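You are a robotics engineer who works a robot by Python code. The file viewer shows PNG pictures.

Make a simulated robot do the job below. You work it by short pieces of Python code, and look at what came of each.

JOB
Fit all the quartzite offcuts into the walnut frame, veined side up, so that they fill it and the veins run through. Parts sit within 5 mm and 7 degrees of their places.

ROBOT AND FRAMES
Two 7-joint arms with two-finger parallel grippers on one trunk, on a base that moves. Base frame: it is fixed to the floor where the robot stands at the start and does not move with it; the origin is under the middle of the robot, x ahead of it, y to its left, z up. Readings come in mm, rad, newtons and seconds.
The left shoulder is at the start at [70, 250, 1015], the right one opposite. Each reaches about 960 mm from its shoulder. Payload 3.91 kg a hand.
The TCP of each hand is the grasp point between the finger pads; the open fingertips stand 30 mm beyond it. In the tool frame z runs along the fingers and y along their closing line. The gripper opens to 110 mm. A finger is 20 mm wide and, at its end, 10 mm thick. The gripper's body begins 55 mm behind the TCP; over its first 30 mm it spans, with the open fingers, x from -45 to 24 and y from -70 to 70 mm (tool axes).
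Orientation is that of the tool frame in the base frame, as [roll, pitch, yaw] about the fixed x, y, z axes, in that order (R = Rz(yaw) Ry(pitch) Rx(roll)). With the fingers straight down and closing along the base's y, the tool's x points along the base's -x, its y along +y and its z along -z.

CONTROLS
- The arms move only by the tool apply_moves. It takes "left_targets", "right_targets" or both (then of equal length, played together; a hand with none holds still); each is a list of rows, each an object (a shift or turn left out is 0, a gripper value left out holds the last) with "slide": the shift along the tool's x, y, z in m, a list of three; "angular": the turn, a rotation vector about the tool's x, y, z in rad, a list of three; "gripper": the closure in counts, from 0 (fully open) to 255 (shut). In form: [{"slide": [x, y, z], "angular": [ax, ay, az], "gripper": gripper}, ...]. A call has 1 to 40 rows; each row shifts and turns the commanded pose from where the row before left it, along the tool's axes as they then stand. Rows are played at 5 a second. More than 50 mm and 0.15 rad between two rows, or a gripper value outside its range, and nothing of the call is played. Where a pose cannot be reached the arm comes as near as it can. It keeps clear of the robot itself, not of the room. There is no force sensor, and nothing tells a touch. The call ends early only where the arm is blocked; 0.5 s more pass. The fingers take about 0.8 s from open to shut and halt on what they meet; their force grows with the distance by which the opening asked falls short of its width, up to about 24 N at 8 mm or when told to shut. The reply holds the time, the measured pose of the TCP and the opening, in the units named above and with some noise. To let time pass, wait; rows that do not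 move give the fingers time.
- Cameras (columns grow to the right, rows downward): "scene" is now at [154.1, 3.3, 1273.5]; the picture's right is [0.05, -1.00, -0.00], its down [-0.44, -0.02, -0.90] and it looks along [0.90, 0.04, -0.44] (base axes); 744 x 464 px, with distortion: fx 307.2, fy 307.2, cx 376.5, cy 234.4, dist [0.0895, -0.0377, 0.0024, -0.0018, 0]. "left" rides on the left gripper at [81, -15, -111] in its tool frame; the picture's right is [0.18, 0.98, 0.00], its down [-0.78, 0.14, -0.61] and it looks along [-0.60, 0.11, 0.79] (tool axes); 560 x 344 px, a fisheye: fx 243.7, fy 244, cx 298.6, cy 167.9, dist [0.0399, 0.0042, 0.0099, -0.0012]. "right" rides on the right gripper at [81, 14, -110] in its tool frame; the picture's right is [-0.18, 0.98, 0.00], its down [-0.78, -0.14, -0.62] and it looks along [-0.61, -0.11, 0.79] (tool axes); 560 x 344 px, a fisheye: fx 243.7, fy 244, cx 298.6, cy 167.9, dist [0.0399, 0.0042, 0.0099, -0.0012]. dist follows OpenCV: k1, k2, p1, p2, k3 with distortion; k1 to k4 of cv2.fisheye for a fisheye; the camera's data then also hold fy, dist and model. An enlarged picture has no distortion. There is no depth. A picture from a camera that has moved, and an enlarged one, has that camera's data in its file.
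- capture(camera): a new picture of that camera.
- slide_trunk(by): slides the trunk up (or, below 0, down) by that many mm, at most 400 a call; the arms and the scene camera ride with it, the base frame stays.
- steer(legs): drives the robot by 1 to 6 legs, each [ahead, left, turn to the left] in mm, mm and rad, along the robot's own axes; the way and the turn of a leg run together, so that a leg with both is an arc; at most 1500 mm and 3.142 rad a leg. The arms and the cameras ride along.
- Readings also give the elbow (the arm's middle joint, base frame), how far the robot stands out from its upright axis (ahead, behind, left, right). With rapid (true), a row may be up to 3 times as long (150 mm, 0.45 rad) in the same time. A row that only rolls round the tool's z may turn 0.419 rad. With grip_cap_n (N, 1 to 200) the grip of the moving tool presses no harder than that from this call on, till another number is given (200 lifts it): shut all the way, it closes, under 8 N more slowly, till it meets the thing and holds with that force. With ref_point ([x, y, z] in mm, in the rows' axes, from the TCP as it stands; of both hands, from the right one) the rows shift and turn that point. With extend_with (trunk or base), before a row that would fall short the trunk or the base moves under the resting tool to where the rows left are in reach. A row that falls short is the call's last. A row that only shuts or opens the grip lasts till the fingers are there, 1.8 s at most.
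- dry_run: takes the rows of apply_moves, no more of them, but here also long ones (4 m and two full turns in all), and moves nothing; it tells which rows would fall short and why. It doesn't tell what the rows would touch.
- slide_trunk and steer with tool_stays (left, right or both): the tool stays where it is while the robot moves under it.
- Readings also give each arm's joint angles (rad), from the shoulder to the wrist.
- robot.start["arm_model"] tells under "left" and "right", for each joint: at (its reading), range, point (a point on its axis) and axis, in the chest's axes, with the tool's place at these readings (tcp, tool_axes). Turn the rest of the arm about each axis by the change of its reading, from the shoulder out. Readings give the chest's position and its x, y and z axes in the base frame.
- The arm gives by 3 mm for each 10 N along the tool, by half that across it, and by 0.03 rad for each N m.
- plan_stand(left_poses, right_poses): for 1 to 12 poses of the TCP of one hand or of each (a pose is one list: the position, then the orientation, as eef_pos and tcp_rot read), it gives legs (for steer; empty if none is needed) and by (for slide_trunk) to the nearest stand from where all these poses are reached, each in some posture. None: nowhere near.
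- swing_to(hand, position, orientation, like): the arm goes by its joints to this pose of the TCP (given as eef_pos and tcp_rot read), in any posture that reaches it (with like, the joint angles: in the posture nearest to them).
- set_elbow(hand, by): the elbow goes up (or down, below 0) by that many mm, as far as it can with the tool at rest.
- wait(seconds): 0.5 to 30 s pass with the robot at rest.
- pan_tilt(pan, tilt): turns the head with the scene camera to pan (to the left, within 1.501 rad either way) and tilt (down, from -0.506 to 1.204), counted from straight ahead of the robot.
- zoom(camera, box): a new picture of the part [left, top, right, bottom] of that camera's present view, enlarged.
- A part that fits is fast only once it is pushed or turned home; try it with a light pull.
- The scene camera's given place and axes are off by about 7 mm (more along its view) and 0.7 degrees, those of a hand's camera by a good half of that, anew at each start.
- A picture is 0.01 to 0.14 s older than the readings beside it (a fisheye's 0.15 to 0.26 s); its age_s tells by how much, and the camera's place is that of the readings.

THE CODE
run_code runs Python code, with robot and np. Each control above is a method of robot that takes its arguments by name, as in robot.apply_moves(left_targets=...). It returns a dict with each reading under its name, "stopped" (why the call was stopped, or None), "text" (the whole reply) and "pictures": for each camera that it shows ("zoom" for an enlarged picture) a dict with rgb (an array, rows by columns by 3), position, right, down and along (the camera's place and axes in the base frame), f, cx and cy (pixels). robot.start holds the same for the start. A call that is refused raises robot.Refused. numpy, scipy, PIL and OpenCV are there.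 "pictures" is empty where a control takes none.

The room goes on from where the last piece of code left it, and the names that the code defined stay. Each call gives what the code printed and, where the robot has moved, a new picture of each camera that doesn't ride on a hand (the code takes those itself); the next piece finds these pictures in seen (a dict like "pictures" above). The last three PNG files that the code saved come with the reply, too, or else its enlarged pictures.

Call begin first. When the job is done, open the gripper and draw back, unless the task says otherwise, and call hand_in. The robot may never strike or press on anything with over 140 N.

Request:
begin()

```text
The code runs in /workdir/runs/start0.
time: 0.0
left_eef_pos: [667.6, 54.5, 971.4]
left_tcp_rot: [3.14, 0.001, -3.141]
left_finger_gap: 110.1
left_joint angles: [1.785, 0.304, -1.517, 1.281, -1.41, 1.74, -2.143]
left_elbow: [447.7, 351.2, 1098.4]
right_eef_pos: [407.5, -291.0, 1006.8]
right_tcp_rot: [3.141, -0.003, 3.141]
right_finger_gap: 110.2
right_joint angles: [1.609, 1.082, -1.03, 2.211, -1.189, 2.011, -1.923]
right_elbow: [273.2, -597.2, 1029.7]
trunk travel left (down, up): [-450.0, 490.0]
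robot x, y, heading: [-1.9, 0.9, -0.001]
stands out: [721.0, 290.0, 423.0, 676.0]
chest position: [3.4, -0.5, 1015.0]
chest axes: [[1.0, 0.0, -0.004], [0.0, 1.0, 0.0011], [0.004, -0.0011, 1.0]]
head pan, tilt: [0.047, 0.454]
at 0 s; pictures: scene
```

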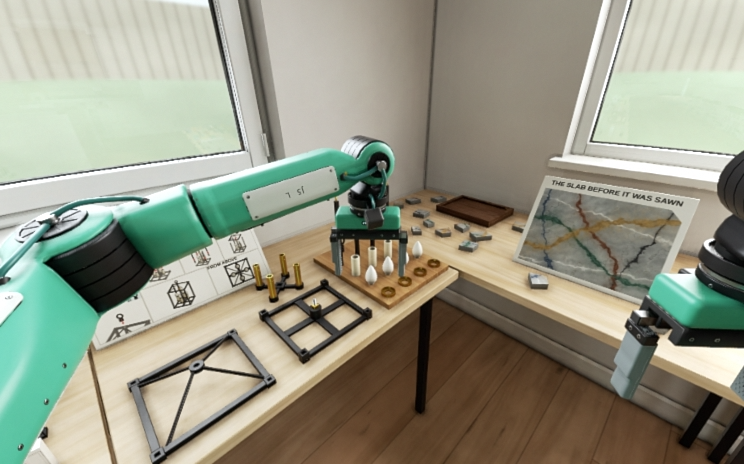

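```python
from PIL import Image
import cv2, time
print(robot.start.keys())
print(robot.start['arm_model'])
z=robot.zoom(camera='scene',box=[380,170,560,300]); Image.fromarray(z['pictures']['zoom']['rgb']).save('a.png')
print(z['text'])
z=robot.zoom(camera='scene',box=[505,165,715,315]); Image.fromarray(z['pictures']['zoom']['rgb']).save('b.png')
print({k:v for k,v in z['pictures']['zoom'].items() if k!='rgb'})
```

```text
dict_keys(['stopped', 'text', 'time', 'left_eef_pos', 'left_tcp_rot', 'left_finger_gap', 'left_joint angles', 'left_elbow', 'right_eef_pos', 'right_tcp_rot', 'right_finger_gap', 'right_joint angles', 'right_elbow', 'trunk travel left (down, up)', 'robot x, y, heading', 'stands out', 'chest position', 'chest axes', 'head pan, tilt', 'pictures', 'arm_model'])
{'left': {'at': [1.78495, 0.30299, -1.51617, 1.2809, -1.40935, 1.73992, -2.14379], 'range': [[-1.15192, 2.96706], [-0.40143, 2.56563], [-2.56563, 2.56563], [0.03491, 2.51327], [-2.86234, 2.86234], [-2.00713, 2.00713], [-3.00197, 3.00197]], 'point': [[66.0, 175.5, 0.4], [66.0, 251.1, 0.3], [177.8, 286.9, 25.1], [444.3, 351.4, 85.2], [523.8, 264.6, 108.9], [658.0, 56.3, 152.4], [658.4, 56.3, 97.4]], 'axis': [[0.0, -1.0, 0.0011], [-0.2164, 0.001, 0.9763], [-0.9318, -0.2985, -0.2063], [0.232, -0.0532, -0.9713], [-0.5337, 0.8278, -0.1729], [0.8399, 0.5427, 0.0055], [-0.0071, 0.0009, 1.0]], 'slides': [False, False, False, False, False, False, False], 'tcp': [659.4, 56.2, -37.6], 'tool_axes': [[-1.0, -0.0006, -0.0071], [-0.0006, 1.0, -0.0009], [0.0071, -0.0009, -1.0]]}, 'right': {'at': [1.61007, 1.0828, -1.02905, 2.21098, -1.18839, 2.0101, -1.92248], 'range': [[-1.15192, 2.96706], [-0.40143, 2.56563], [-2.56563, 2.56563], [0.03491, 2.51327], [-2.86234, 2.86234], [-2.00713, 2.00713], [-3.00197, 3.00197]], 'point':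 [[66.0, -173.3, 0.8], [66.0, -248.9, 0.9], [122.2, -354.9, 3.4], [268.0, -594.2, 20.3], [320.9, -502.9, 77.6], [398.5, -288.9, 184.9], [398.9, -289.0, 129.9]], 'axis': [[0.0, -1.0, 0.0011], [0.0432, -0.0011, -0.9991], [0.4684, -0.8833, 0.0212], [-0.492, -0.2408, 0.8366], [0.3087, 0.8503, 0.4263], [-0.9388, 0.3444, -0.007], [0.007, -0.0013, -1.0]], 'slides': [False, False, False, False, False, False, False], 'tcp': [399.9, -289.2, -5.1], 'tool_axes': [[-1.0, -0.0001, -0.007], [-0.0001, 1.0, -0.0013], [0.007, -0.0013, -1.0]]}}
3.57 times; it has an f, cx and cy of its own
{'position': array([ 154.1,    3.3, 1273.5]), 'right': array([ 0.0475, -0.9989, -0.0013]), 'down': array([-0.4413, -0.0199, -0.8971]), 'along': array([ 0.8961,  0.0432, -0.4418]), 'f': 962.2, 'cx': -332.6, 'cy': 214.4, 'age_s': 0.075}
at 0 s; pictures: a.png, b.png
```

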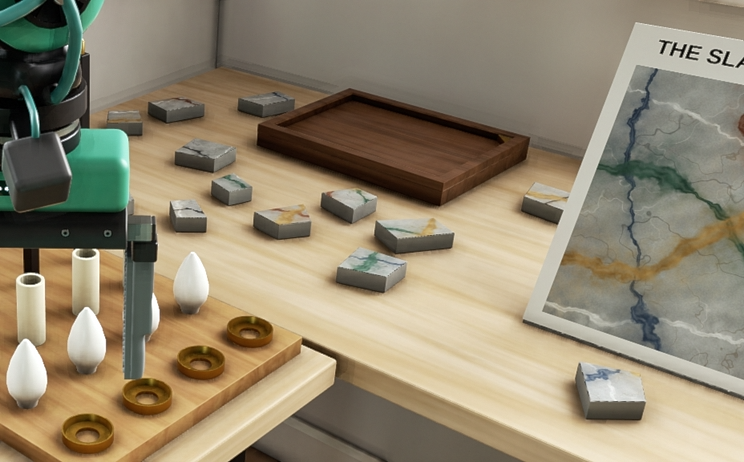

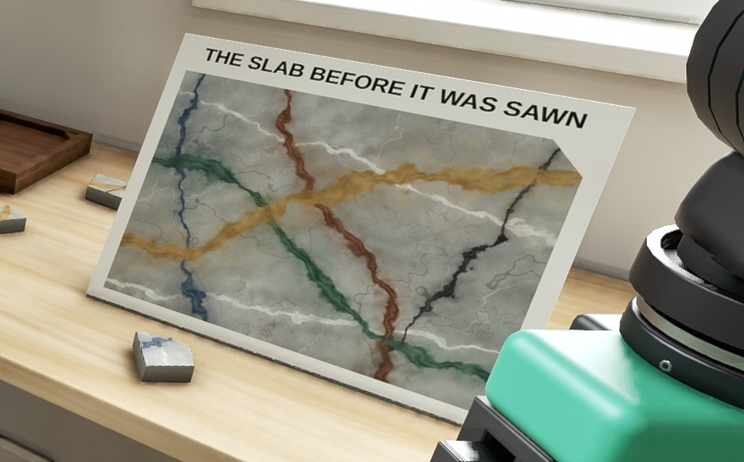

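```python
def save(p,n): Image.fromarray(p['rgb']).save(n)
ims=[]
for pan,tilt in [(-0.8,0.6),(-1.5,0.7),(0.9,0.7),(-0.2,1.1)]:
    r=robot.pan_tilt(pan=pan,tilt=tilt)
    p=robot.capture(camera='scene')['pictures']['scene']
    print({k:v for k,v in p.items() if k!='rgb'})
    ims.append(p['rgb'])
Image.fromarray(np.vstack([np.hstack(ims[:2]),np.hstack(ims[2:])])).save('a.png')
r=robot.pan_tilt(pan=-0.3,tilt=0.5)
for c in ['left','right']:
    p=robot.capture(camera=c)['pictures'][c]; save(p,c+'.png');print({k:v for k,v in p.items() if k!='rgb'})
```

```text
{'position': array([ 121.2,  -69.6, 1259.3]), 'right': array([-0.7174, -0.6966,  0.0021]), 'down': array([-0.3972,  0.4067, -0.8227]), 'along': array([ 0.5723, -0.5911, -0.5685]), 'f': 307.2, 'cx': 376.5, 'cy': 234.4, 'fy': 307.2, 'dist': array([ 0.0895, -0.0377,  0.0024, -0.0018,  0.    ]), 'model': 'radial', 'age_s': 0.071}
{'position': array([  61.7,  -92.3, 1250.2]), 'right': array([-0.9972, -0.0742,  0.0038]), 'down': array([-0.0509,  0.6441, -0.7633]), 'along': array([ 0.0542, -0.7614, -0.6461]), 'f': 307.2, 'cx': 376.5, 'cy': 234.4, 'fy': 307.2, 'dist': array([ 0.0895, -0.0377,  0.0024, -0.0018,  0.    ]), 'model': 'radial', 'age_s': 0.077}
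{'position': array([ 111.5,   70.2, 1250.1]), 'right': array([ 0.7843, -0.6204, -0.0037]), 'down': array([-0.4031, -0.505 , -0.7632]), 'along': array([ 0.4716,  0.6   , -0.6462]), 'f': 307.2, 'cx': 376.5, 'cy': 234.4, 'fy': 307.2, 'dist': array([ 0.0895, -0.0377,  0.0024, -0.0018,  0.    ]), 'model': 'radial', 'age_s': 0.082}
{'position': array([ 120.2,  -14.7, 1218. ]), 'right': array([-2.008e-01, -9.796e-01, -3.000e-04]), 'down': array([-0.8753,  0.1796, -0.4489]), 'along': array([ 0.4398, -0.0899, -0.8936]), 'f': 307.2, 'cx': 376.5, 'cy': 234.4, 'fy': 307.2, 'dist': array([ 0.0895, -0.0377,  0.0024, -0.0018,  0.    ]), 'model': 'radial', 'age_s': 0.081}
{'position': array([ 585.5,   39.1, 1083.4]), 'right': array([-0.1792,  0.9838,  0.0014]), 'down': array([0.7761, 0.1405, 0.6147]), 'along': array([ 0.6046,  0.1113, -0.7888]), 'f': 243.7, 'cx': 298.6, 'cy': 167.9, 'fy': 244.0, 'dist': array([ 0.0399,  0.0042,  0.0099, -0.0012]), 'model': 'fisheye', 'age_s': 0.237}
{'position': array([ 328.3, -275.7, 1115.7]), 'right': array([0.1774, 0.9841, 0.0027]), 'down': array([ 0.7766, -0.1416,  0.6138]), 'along': array([ 0.6044, -0.1069, -0.7894]), 'f': 243.7, 'cx': 298.6, 'cy': 167.9, 'fy': 244.0, 'dist': array([ 0.0399,  0.0042,  0.0099, -0.0012]), 'model': 'fisheye', 'age_s': 0.196}
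at 9 s; pictures: scene, a.png, left.png, right.png
```

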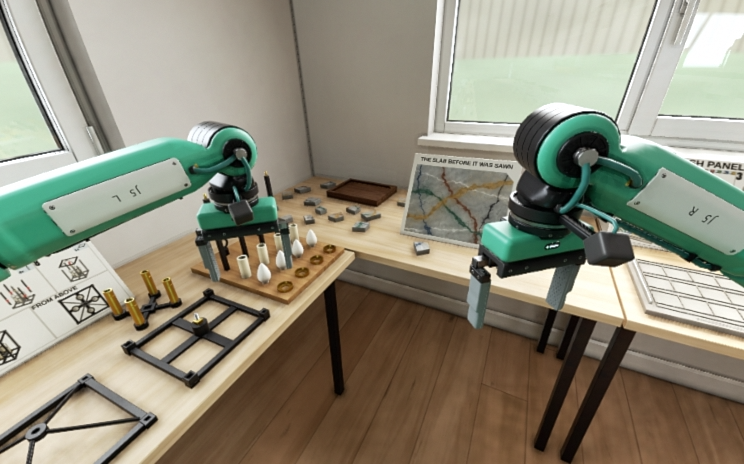

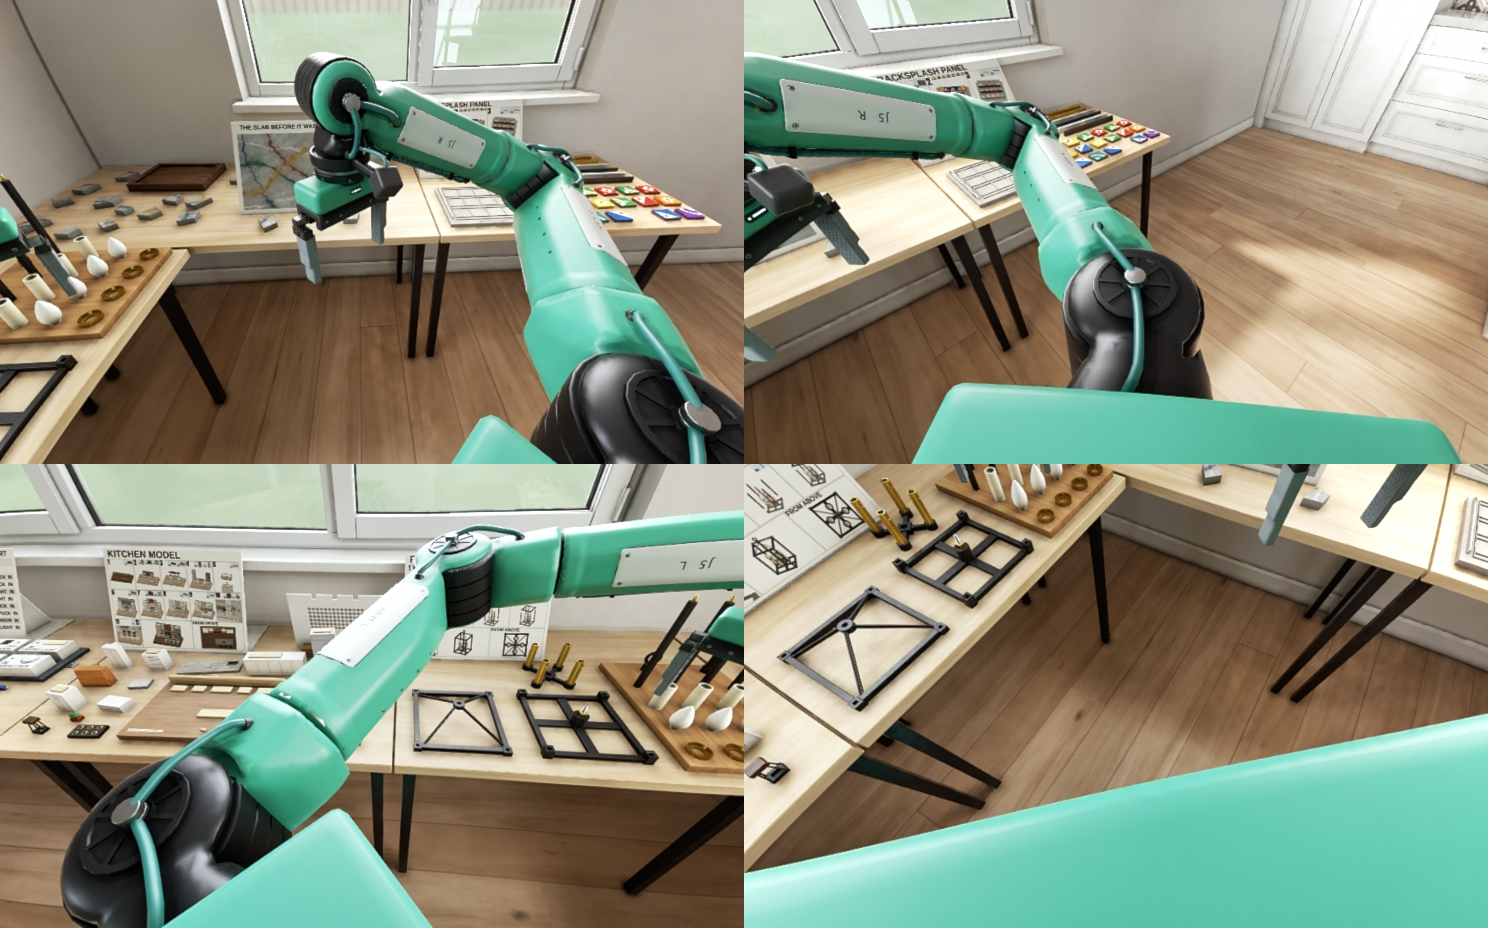

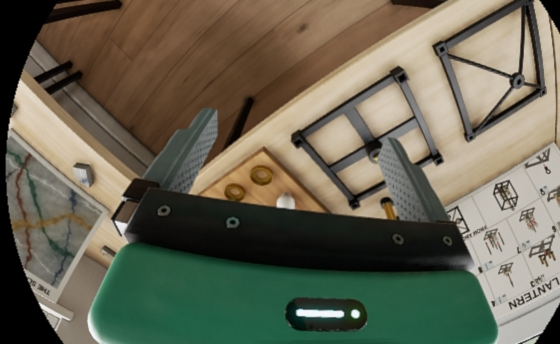

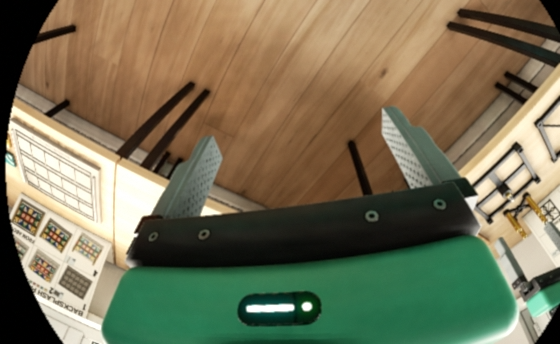

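```python
from scipy.spatial.transform import Rotation as Rot
import pickle
def cap(c):
    return robot.capture(camera=c)['pictures'][c]
def zoom(c,box):
    return robot.zoom(camera=c,box=[int(b) for b in box])['pictures']['zoom']
def camR(p):
    R=np.array([p['right'],p['down'],p['along']],float).T
    U,S,Vt=np.linalg.svd(R); return U@Vt
def Kof(p): return np.array([[p['f'],0,p['cx']],[0,p.get('fy',p['f']),p['cy']],[0,0,1]],float)
def rays(p,uv):
    uv=np.array(uv,float).reshape(-1,1,2); K=Kof(p)
    m=p.get('model')
    if m=='fisheye': n=cv2.fisheye.undistortPoints(uv,K,np.array(p['dist'],float))
    elif m=='radial': n=cv2.undistortPoints(uv,K,np.array(p['dist'],float))
    else: n=cv2.undistortPoints(uv,K,None)
    n=n.reshape(-1,2); d=np.c_[n,np.ones(len(n))]@camR(p).T
    return d/np.linalg.norm(d,axis=1,keepdims=True)
def onz(p,uv,z):
    d=rays(p,uv); o=np.array(p['position'],float)
    return o+d*((z-o[2])/d[:,2])[:,None]
def proj(p,X):
    X=np.array(X,float).reshape(-1,3); c=(X-np.array(p['position']))@camR(p); K=Kof(p)
    m=p.get('model')
    if m=='fisheye':
        r=np.hypot(c[:,0],c[:,1]); th=np.arctan2(r,c[:,2]); k=p['dist']
        td=th*(1+k[0]*th**2+k[1]*th**4+k[2]*th**6+k[3]*th**8); s=td/np.maximum(r,1e-9)
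        return np.c_[K[0,0]*c[:,0]*s+K[0,2],K[1,1]*c[:,1]*s+K[1,2]]
    x=c[:,0]/c[:,2];y=c[:,1]/c[:,2]
    if m=='radial':
        k1,k2,p1,p2,k3=p['dist']; r2=x*x+y*y; f=1+k1*r2+k2*r2**2+k3*r2**3
        x,y=x*f+2*p1*x*y+p2*(r2+2*x*x), y*f+p1*(r2+2*y*y)+2*p2*x*y
    return np.c_[K[0,0]*x+K[0,2],K[1,1]*y+K[1,2]]
def tri(obs):
    A=np.zeros((3,3));b=np.zeros(3)
    for p,uv in obs:
        d=rays(p,uv)[0];M=np.eye(3)-np.outer(d,d);A+=M;b+=M@np.array(p['position'])
    X=np.linalg.solve(A,b)
    return X,[np.round(proj(p,X)[0]-uv,1) for p,uv in obs]
np.set_printoptions(precision=2,suppress=True,linewidth=150)
robot.pan_tilt(pan=-0.15,tilt=0.55)
s1=cap('scene'); z1=zoom('scene',[270,110,560,291])
r=robot.slide_trunk(by=300); print(r['text'])
s2=cap('scene'); z2=zoom('scene',[270,180,560,361])
save(z1,'a.png');save(z2,'b.png')
```

```text
time: 14.3
left_eef_pos: [667.3, 52.9, 1270.5]
left_tcp_rot: [3.138, -0.001, -3.141]
left_finger_gap: 110.1
left_joint angles: [1.785, 0.304, -1.518, 1.285, -1.408, 1.74, -2.142]
left_elbow: [448.5, 349.3, 1402.0]
right_eef_pos: [409.9, -290.4, 1306.6]
right_tcp_rot: [3.139, -0.003, 3.141]
right_finger_gap: 110.2
right_joint angles: [1.609, 1.084, -1.03, 2.215, -1.187, 2.007, -1.922]
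right_elbow: [270.4, -597.9, 1333.6]
trunk travel left (down, up): [-750.0, 190.0]
robot x, y, heading: [-1.9, 0.9, -0.001]
stands out: [721.0, 290.0, 424.0, 677.0]
chest position: [4.7, -2.2, 1314.5]
chest axes: [[1.0, 0.0, -0.0039], [0.0, 1.0, 0.0011], [0.0039, -0.0011, 1.0]]
head pan, tilt: [-0.152, 0.55]
at 14 s; pictures: scene, a.png, b.png
```

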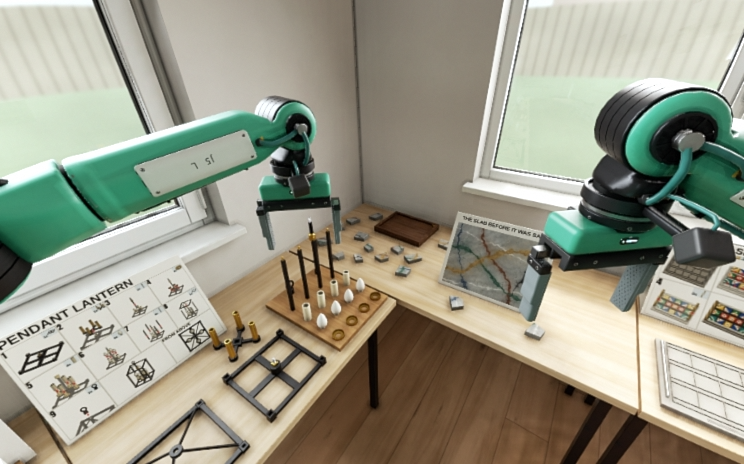

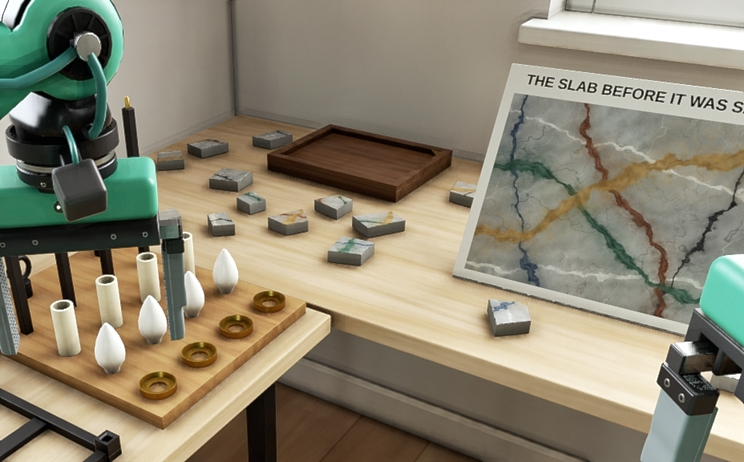

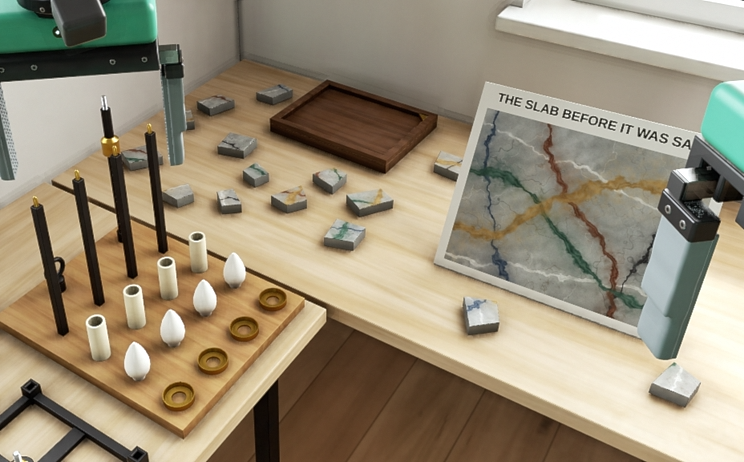

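```python
pts={'frame_near_top':([397,186],[386,160]),'frame_far':([331,124],[328,80]),'frame_left':([267,154],[271,117]),'frame_right':([452,151],[437,115]),
'card_bl':([453,275],[435,263]),'card_tl':([513,64],[486,82]),'lant_corner':([330,316],[326,308]),'room corner':([238,115],[244,60]),'post':([127,97],[149,124]),'sill':([519,26],[498,12]),'blue':([489,300],[464,297])}
for k,(a,b) in pts.items():
    print(k,*tri([(z1,a),(z2,b)]))
```

```text
frame_near_top [1346.14 -404.12  752.68] [array([0.9, 0. ]), array([-0.8, -0.1])]
frame_far [1675.35 -362.18  754.6 ] [array([1., 0.]), array([-0.9, -0. ])]
frame_left [1548.05 -215.02  746.05] [array([ 1.8, -0.1]), array([-1.6,  0. ])]
frame_right [1493.85 -552.12  752.46] [array([0.9, 0.1]), array([-0.8, -0.1])]
card_bl [1082.25 -413.29  725.22] [array([1.9, 0.2]), array([-1.7, -0.2])]
card_tl [1194.74 -505.98  986.69] [array([1.3, 0.1]), array([-1.2, -0.1])]
lant_corner [1020.47 -222.79  712.98] [array([1.7, 0. ]), array([-1.5, -0.1])]
room corner [1875.84 -196.78  718.77] [array([ 1.7, -0.1]), array([-1.5,  0.1])]
post [1168.34   18.74  972.38] [array([ 1.3, -0.1]), array([-1.2,  0.1])]
sill [1495.6  -648.42  971.17] [array([1.9, 0.1]), array([-1.7, -0.1])]
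blue [ 984.83 -425.17  740.01] [array([1.5, 0.2]), array([-1.3, -0.2])]
at 14 s; pictures: none, as the robot has not moved
```

```python
def ortho(p,org,ex,ey,W,H,s,z):
    # pixel (u,v) -> org + u*s*ex + v*s*ey
    u,v=np.meshgrid(np.arange(W),np.arange(H))
    P=np.array(org,float)[None,:2]+s*(u.reshape(-1,1)*np.array(ex)[None,:2]+v.reshape(-1,1)*np.array(ey)[None,:2])
    X=np.c_[P,np.full(len(P),z)]
    uv=proj(p,X); c=(X-np.array(p['position']))@camR(p)
    bad=(c[:,2]<=1)|((np.hypot(c[:,0],c[:,1])/np.maximum(c[:,2],1e-6)>1.55)&(p.get('model')!='fisheye'))
    uv[bad]=-100
    return cv2.remap(p['rgb'],uv[:,0].reshape(H,W).astype(np.float32),uv[:,1].reshape(H,W).astype(np.float32),cv2.INTER_CUBIC)
robot.pan_tilt(pan=-0.2,tilt=0.8); s3=cap('scene')
im=ortho(s3,[2000,800],[0,-1],[-1,0],1100,1100,2,720).copy()
for x in range(0,2001,200):
    v=(2000-x)//2; cv2.line(im,(0,v),(1100,v),(255,0,0),1); cv2.putText(im,str(x),(2,v-2),0,0.5,(255,255,0),1)
for y in range(-1400,801,200):
    u=(800-y)//2; cv2.line(im,(u,0),(u,1100),(255,0,0),1); cv2.putText(im,str(y),(u+2,1090),0,0.5,(255,255,0),1)
Image.fromarray(im).save('a.png')
```

```text
at 15 s; pictures: scene, a.png
```

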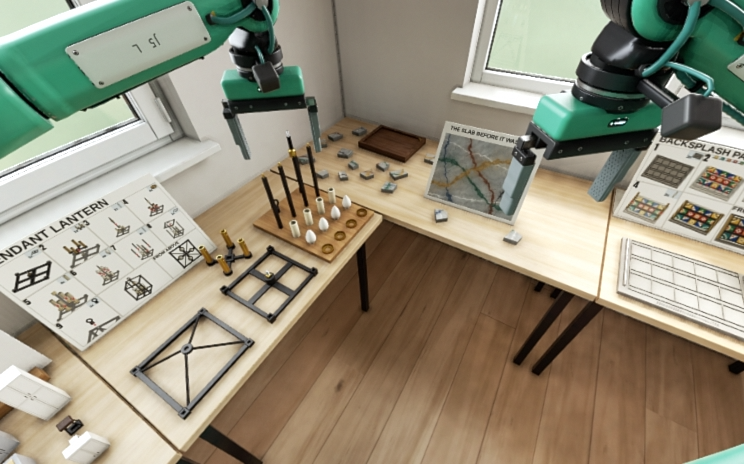

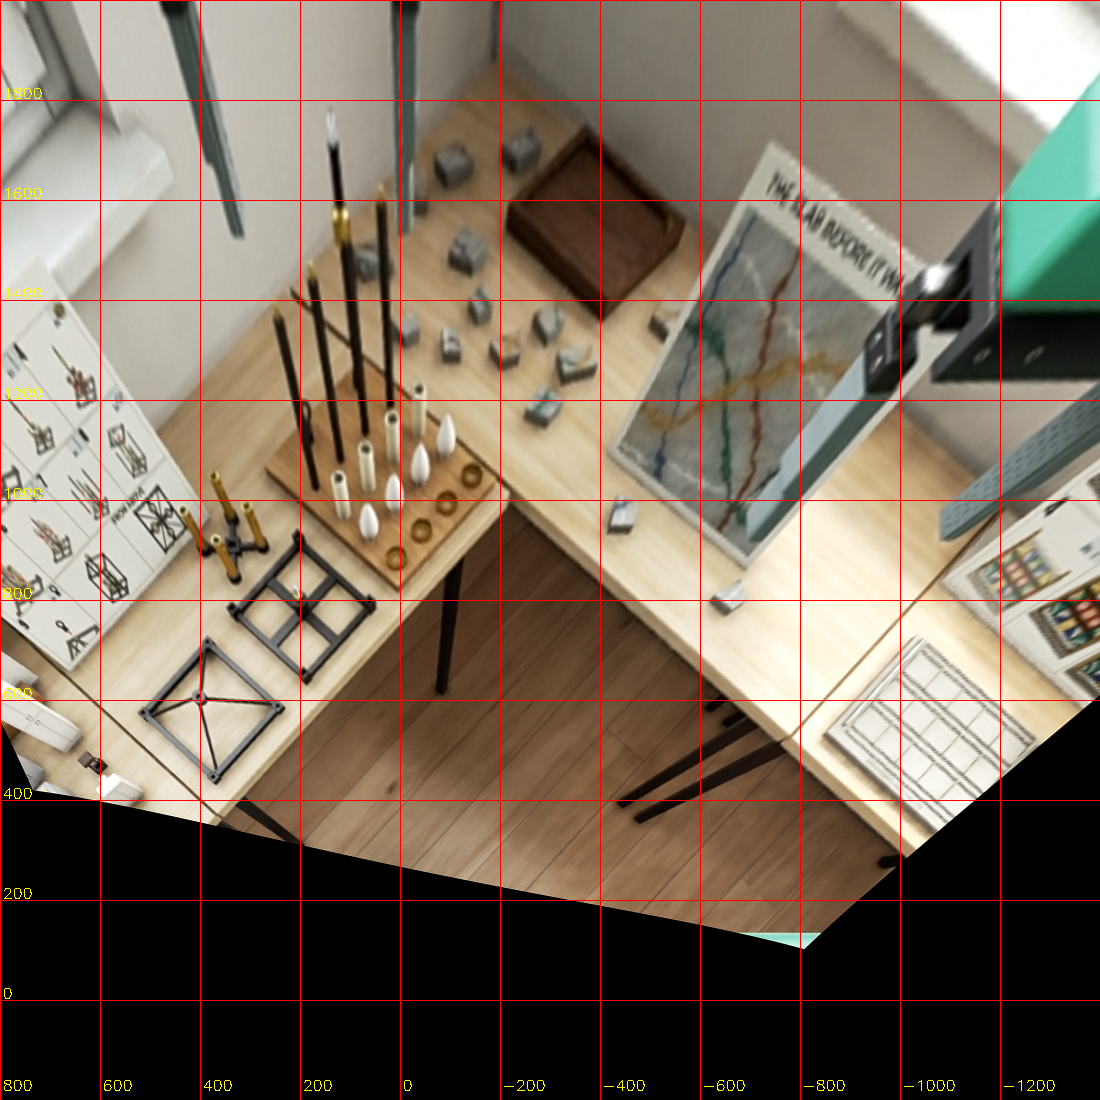

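```python
ST={'r':None}
def upd(r):
    ST['r']=r
    if r.get('stopped'): print('STOPPED:',r['stopped'])
    return r
def rd(): return upd(robot.wait(seconds=0.5))
def pose(h,r=None):
    r=r or ST['r']
    return np.array(r[h+'_eef_pos'],float),Rot.from_euler('xyz',r[h+'_tcp_rot']).as_matrix()
def Rz(a): return Rot.from_rotvec([0,0,a]).as_matrix()
R0=np.diag([-1.,1,-1])
def Rdown(yaw): return Rz(yaw)@R0
def rows_between(p0,Ra,p1,Rb,step=40,astep=0.13,grip=None):
    rv=Rot.from_matrix(Ra.T@Rb).as_rotvec()
    n=int(max(1,np.ceil(np.linalg.norm(p1-p0)/step),np.ceil(np.linalg.norm(rv)/astep)))
    rows=[];Rc=Ra.copy()
    for i in range(n):
        row={'slide':(Rc.T@(p1-p0)/n/1000).tolist(),'angular':(rv/n).tolist()}
        if grip is not None: row['gripper']=grip
        rows.append(row); Rc=Rc@Rot.from_rotvec(rv/n).as_matrix()
    return rows
def play(h,rows,**kw):
    for i in range(0,len(rows),40):
        r=upd(robot.apply_moves(**{h+'_targets':rows[i:i+40]},**kw))
        if r.get('stopped'): break
    return r
def show(r=None):
    r=r or ST['r']
    for k in ['time','left_eef_pos','left_tcp_rot','left_finger_gap','left_joint angles','left_elbow','right_eef_pos','right_tcp_rot','right_finger_gap','right_joint angles','right_elbow','robot x, y, heading','stands out','chest position']:
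        print(k,r.get(k))
rd()
rows=[{'angular':[0,0,0.3]}]*10
print(robot.dry_run(left_targets=rows)['text'])
rows2=[{'angular':[0,0,-0.3]}]*10
print(robot.dry_run(left_targets=rows2)['text'])
for P in [[1510,-385,745],[1700,-240,735],[1670,-100,735],[1470,60,735]]:
    for h in ['left','right']:
        try:
            print(P,h,robot.plan_stand(**{h+'_poses':[P+[3.1416,0,3.1416]]})['text'])
        except Exception as e: print(e)
```

```text
left hand would fall short: row 4, 5, 6, 7, 8, 9, 10 (row 4: joint 7 at its end (1 is at the shoulder); short by 1.0 mm and 0.332 rad; another posture of the arm reaches the last pose; with extend_with the robot looks for a place from which the rows are in reach)
every row is in reach
[1510, -385, 745] left legs: [[825.0, -375.0, 0.0], [0.0, 0.0, -0.262]]
by: -300.0
[1510, -385, 745] right legs: [[750.0, -300.0, 0.0], [0.0, 0.0, 0.524]]
by: -200.0
[1700, -240, 735] left legs: [[825.0, -375.0, 0.0], [0.0, 0.0, -1.047]]
by: -300.0
[1700, -240, 735] right legs: [[750.0, -300.0, 0.0], [0.0, 0.0, 1.047]]
by: -300.0
[1670, -100, 735] left legs: [[825.0, -375.0, 0.0], [0.0, 0.0, -1.047]]
by: -300.0
[1670, -100, 735] right legs: [[750.0, 75.0, 0.0], [0.0, 0.0, 1.047]]
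by: -200.0
[1470, 60, 735] left legs: [[675.0, -75.0, 0.0], [0.0, 0.0, -0.524]]
by: -300.0
[1470, 60, 735] right legs: [[675.0, 75.0, 0.0], [0.0, 0.0, 1.047]]
by: -100.0
at 16 s; pictures: scene
```

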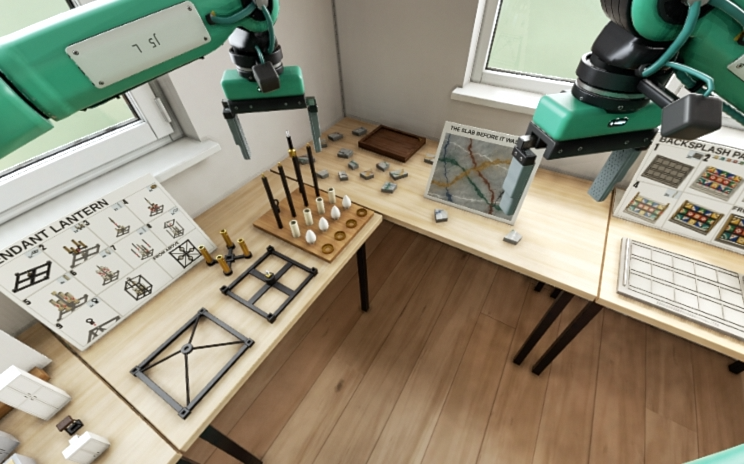

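```python
r=play('left',rows2+[{'angular':[0,0,-0.14]}]); show()
pl=cap('left'); 
Image.fromarray(cv2.resize(pl['rgb'],None,fx=2,fy=2,interpolation=cv2.INTER_CUBIC)).save('a.png')
print({k:v for k,v in pl.items() if k!='rgb'})
```

```text
time 19.1
left_eef_pos [666.0, 55.0, 1271.3]
left_tcp_rot [-3.139, 0.001, -0.002]
left_finger_gap 110.1
left_joint angles [1.897, 0.304, -1.698, 1.292, -1.269, 1.632, 0.972]
left_elbow [439.0, 350.9, 1436.7]
right_eef_pos [408.1, -291.6, 1305.8]
right_tcp_rot [3.139, -0.003, 3.141]
right_finger_gap 110.2
right_joint angles [1.613, 1.082, -1.03, 2.211, -1.183, 2.011, -1.92]
right_elbow [270.7, -594.5, 1333.4]
robot x, y, heading [-1.9, 0.9, -0.001]
stands out [773.0, 290.0, 427.0, 677.0]
chest position [4.0, -1.0, 1313.2]
{'position': array([ 747.7,   69.4, 1384. ]), 'right': array([ 0.17, -0.98, -0.  ]), 'down': array([-0.78, -0.14,  0.62]), 'along': array([-0.61, -0.11, -0.79]), 'f': 243.7, 'cx': 298.6, 'cy': 167.9, 'fy': 244.0, 'dist': array([ 0.04,  0.  ,  0.01, -0.  ]), 'model': 'fisheye', 'age_s': 0.238}
at 19 s; pictures: scene, a.png
```

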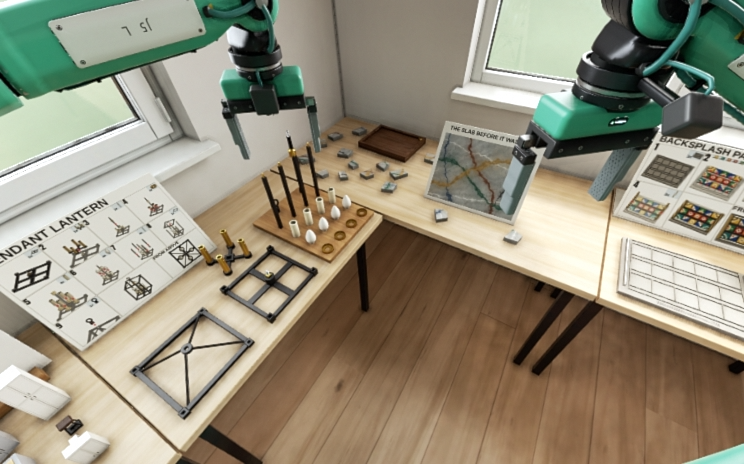

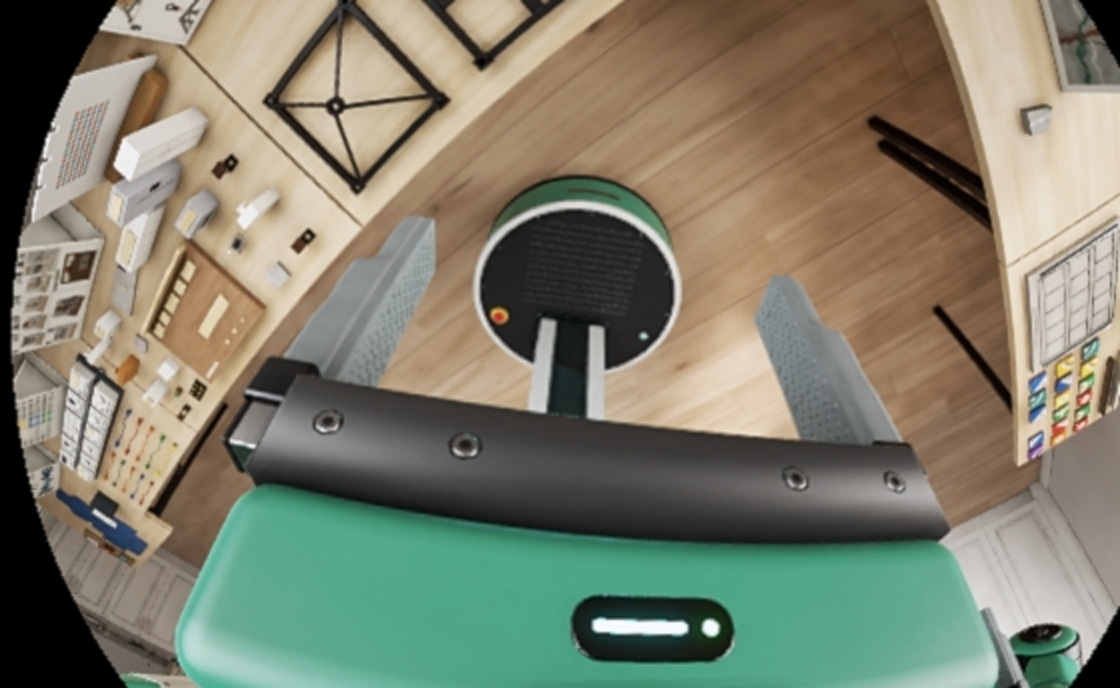

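```python
pl0=pl
p,R=pose('left')
R1=Rot.from_rotvec([0,0.6,0]).as_matrix()@R
rows=rows_between(p,R,np.array([520,55,1200.]),R1)
t=robot.dry_run(left_targets=rows)['text'];print(t)
if 'every row' in t:
    play('left',rows); show()
    pl=cap('left'); Image.fromarray(cv2.resize(pl['rgb'],None,fx=2,fy=2,interpolation=cv2.INTER_CUBIC)).save('a.png')
    print({k:v for k,v in pl.items() if k!='rgb'})
```

```text
every row is in reach
time 20.6
left_eef_pos [519.0, 52.4, 1200.6]
left_tcp_rot [-3.14, 0.6, 0.0]
left_finger_gap 110.1
left_joint angles [1.728, 0.377, -1.682, 1.517, -0.878, 1.777, 1.173]
left_elbow [447.2, 379.1, 1374.7]
right_eef_pos [408.1, -291.5, 1305.7]
right_tcp_rot [3.139, -0.003, 3.141]
right_finger_gap 110.2
right_joint angles [1.607, 1.086, -1.031, 2.215, -1.189, 2.005, -1.922]
right_elbow [269.7, -594.1, 1334.8]
robot x, y, heading [-1.9, 0.9, -0.001]
stands out [690.0, 290.0, 451.0, 677.0]
chest position [5.3, -1.5, 1316.6]
{'position': array([ 648.5,   67.3, 1247.5]), 'right': array([ 0.14, -0.98, -0.1 ]), 'down': array([-0.29, -0.14,  0.95]), 'along': array([-0.95, -0.11, -0.31]), 'f': 243.7, 'cx': 298.6, 'cy': 167.9, 'fy': 244.0, 'dist': array([ 0.04,  0.  ,  0.01, -0.  ]), 'model': 'fisheye', 'age_s': 0.224}
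at 21 s; pictures: scene, a.png
```

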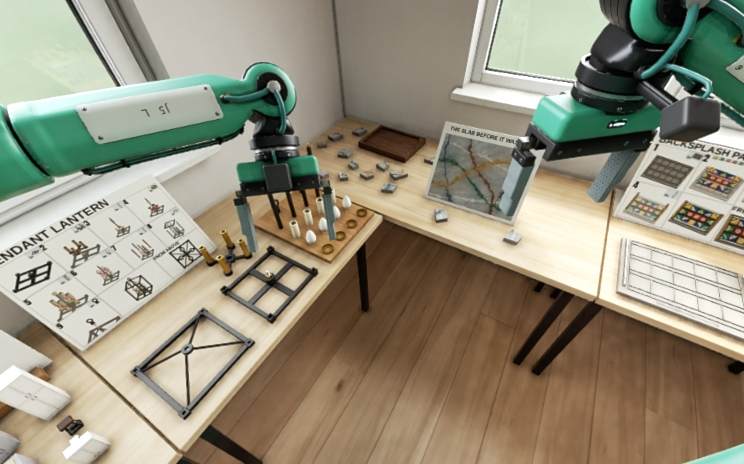

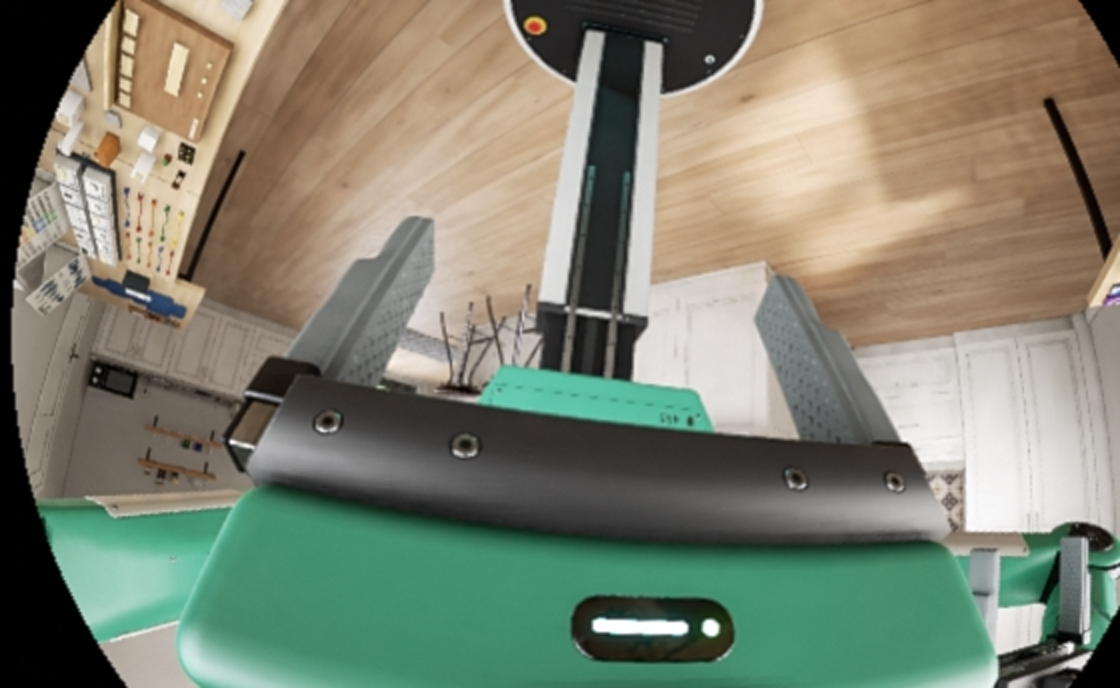

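```python
def onx(p,uv,x):
    d=rays(p,uv); o=np.array(p['position'],float)
    return o+d*((x-o[0])/d[:,0])[:,None]
print('estop',tri([(pl0,[249.5,158]),(pl,[267.5,13])]))
print('led',tri([(pl0,[321.5,168]),(pl,[355,30])]))
print('mast base',tri([(pl0,[270,159]),(pl,[294,15])]),tri([(pl0,[302,163]),(pl,[331,21])]))
for z in [250,300]:
    print(z,onz(pl0,[[290,100],[237,143],[341,145]],z))
print('floor front',onz(pl0,[[290,88]],20))
for x in [60,100,140]: print('chest bottom',x,onx(pl,[[251,183],[348,195],[240,202],[356,213]],x))
print('mast top',onx(pl,[[269,151],[324,159]],-100))
print('leg feet',onz(s3,[[365,310],[516,361],[536,373],[539,291],[555,296]],0), onz(z2,[[266,385]],690))
print('legs from left cam',onz(pl0,[[436,61],[441,73]],0))
zz=zoom('scene',[230,110,410,280]); save(zz,'a.png'); zpost=zz
```

```text
estop (array([155.49, 162.43, 601.81]), [array([1.1, 1.2]), array([-1.4, -1.5])])
led (array([ 139.81, -130.42,  580.61]), [array([-0.8,  1.1]), array([ 1.1, -1.3])])
mast base (array([ 676.02,   69.09, 1285.32]), [array([ 4.8, -1.3]), array([ -66. , 1379.5])]) (array([200.32, -35.1 , 645.46]), [array([-0.9,  0.9]), array([ 1.2, -1.1])])
250 [[ 286.77   34.54  250.  ]
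 [ -12.06  287.73  250.  ]
 [  76.09 -285.35  250.  ]]
300 [[ 307.1    36.07  300.  ]
 [  21.44  278.1   300.  ]
 [ 105.7  -269.71  300.  ]]
floor front [[268.19  39.52  20.  ]]
chest bottom 60 [[  60.    113.72 1112.01]
 [  60.   -135.04 1109.94]
 [  60.    133.22 1162.59]
 [  60.   -159.56 1154.58]]
chest bottom 100 [[ 100.    110.56 1121.22]
 [ 100.   -121.28 1119.29]
 [ 100.    128.74 1168.36]
 [ 100.   -144.14 1160.9 ]]
chest bottom 140 [[ 140.    107.41 1130.43]
 [ 140.   -107.53 1128.64]
 [ 140.    124.26 1174.13]
 [ 140.   -128.72 1167.21]]
mast top [[-100.     85.07  960.66]
 [-100.    -99.93  960.26]]
leg feet [[ 1032.8   -135.26     0.  ]
 [  617.75  -813.69     0.  ]
 [  549.93  -876.77     0.  ]
 [  960.94 -1150.45     0.  ]
 [  914.05 -1219.17     0.  ]] [[ 906.98 -116.82  690.  ]]
legs from left cam [[ 635.2  -787.95    0.  ]
 [ 575.07 -854.29    0.  ]]
at 21 s; pictures: a.png
```

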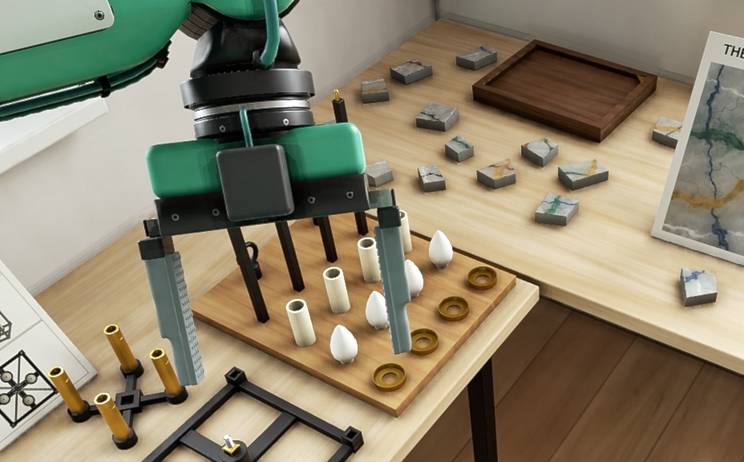

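```python
def goto(h,P,R,step=40,astep=0.13,grip=None,check=True,**kw):
    p,Ra=pose(h)
    rows=rows_between(p,Ra,np.array(P,float),R,step,astep,grip)
    if check:
        t=robot.dry_run(**{h+'_targets':rows[:40]})['text']
        if 'every row' not in t:
            print('NOT MOVED:',t); return None
    return play(h,rows,**kw)
goto('left',[480,260,1300],Rdown(np.pi/2+0.3))
show()
r=upd(robot.steer(legs=[[0,0,-0.737]])); 
r=upd(robot.steer(legs=[[430,130,0]])); show()
robot.pan_tilt(pan=0.0,tilt=0.85)
```

```text
time 23.2
left_eef_pos [480.4, 264.2, 1300.5]
left_tcp_rot [3.14, 0.0, -1.274]
left_finger_gap 110.1
left_joint angles [1.963, 0.984, -1.545, 2.018, -1.216, 1.789, -0.199]
left_elbow [292.1, 572.1, 1402.5]
right_eef_pos [407.9, -289.3, 1306.1]
right_tcp_rot [3.141, -0.003, 3.141]
right_finger_gap 110.2
right_joint angles [1.614, 1.08, -1.03, 2.206, -1.183, 2.012, -1.922]
right_elbow [270.8, -593.1, 1332.1]
robot x, y, heading [-1.9, 0.9, -0.001]
stands out [551.0, 290.0, 644.0, 675.0]
chest position [4.1, -0.7, 1312.4]
time 28.9
left_eef_pos [944.8, -346.3, 1299.5]
left_tcp_rot [3.137, -0.002, -2.028]
left_finger_gap 110.1
left_joint angles [1.963, 0.986, -1.546, 2.018, -1.218, 1.787, -0.197]
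left_elbow [1016.5, 8.9, 1404.7]
right_eef_pos [512.4, -700.0, 1305.7]
right_tcp_rot [3.14, -0.004, 2.385]
right_finger_gap 110.2
right_joint angles [1.614, 1.08, -1.03, 2.206, -1.183, 2.012, -1.922]
right_elbow [201.6, -829.6, 1330.2]
robot x, y, heading [415.3, -207.7, -0.754]
stands out [553.0, 290.0, 644.0, 675.0]
chest position [415.7, -211.6, 1312.8]
at 30 s; pictures: scene
```

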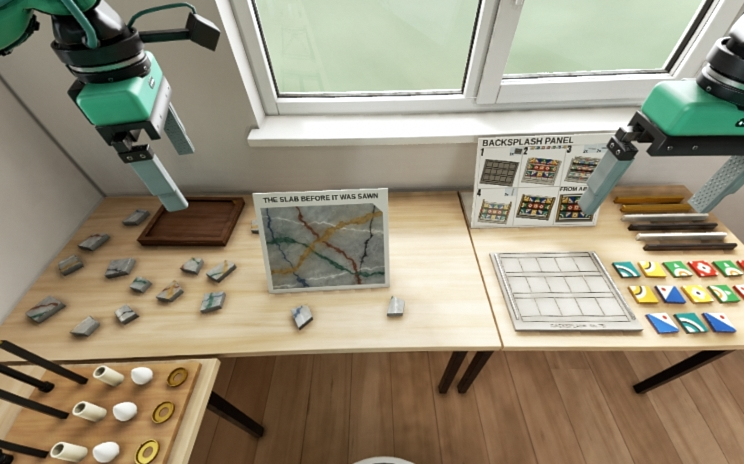

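```python
sA=cap('scene')
zc=zoom('scene',[235,183,415,297]); save(zc,'a.png'); print(zc['rgb'].shape, zc['f'])
zc1=zoom('scene',[256,196,392,250]); save(zc1,'b.png'); print(zc1['rgb'].shape, zc1['f'])
zc2=zoom('scene',[256,240,392,294]); save(zc2,'c.png')
```

```text
(462, 744, 3) 1249.4
(462, 744, 3) 1702.3
at 30 s; pictures: a.png, b.png, c.png
```

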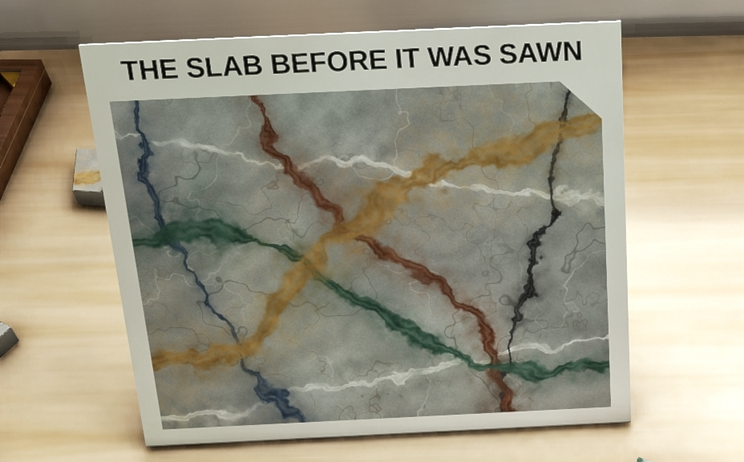

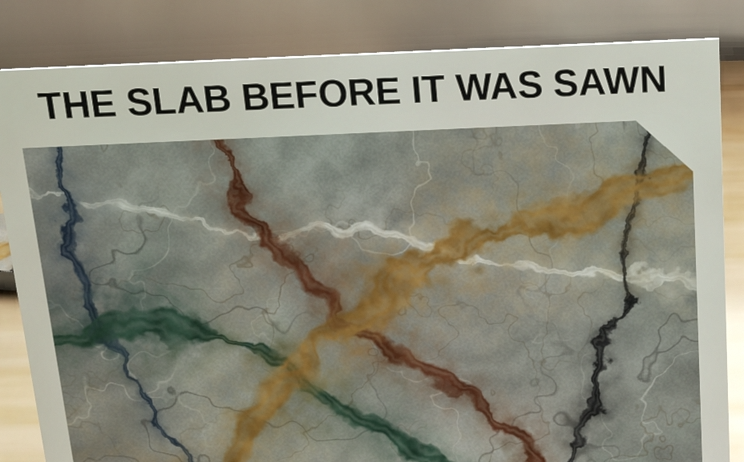

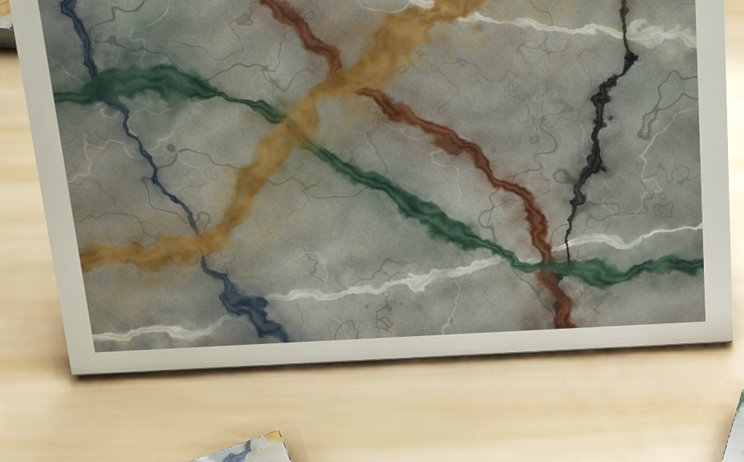

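```python
zc=zoom('scene',[250,200,396,291]); save(zc,'a.png'); print(zc['rgb'].shape, zc['f'])
zcs=[zc]+[zoom('scene',[250,200,396,291]) for i in range(3)]
zq=zoom('scene',[15,185,285,353]); save(zq,'b.png')
zr=zoom('scene',[280,270,420,350]); save(zr,'c.png')
```

```text
(462, 744, 3) 1563.4
at 30 s; pictures: a.png, b.png, c.png
```

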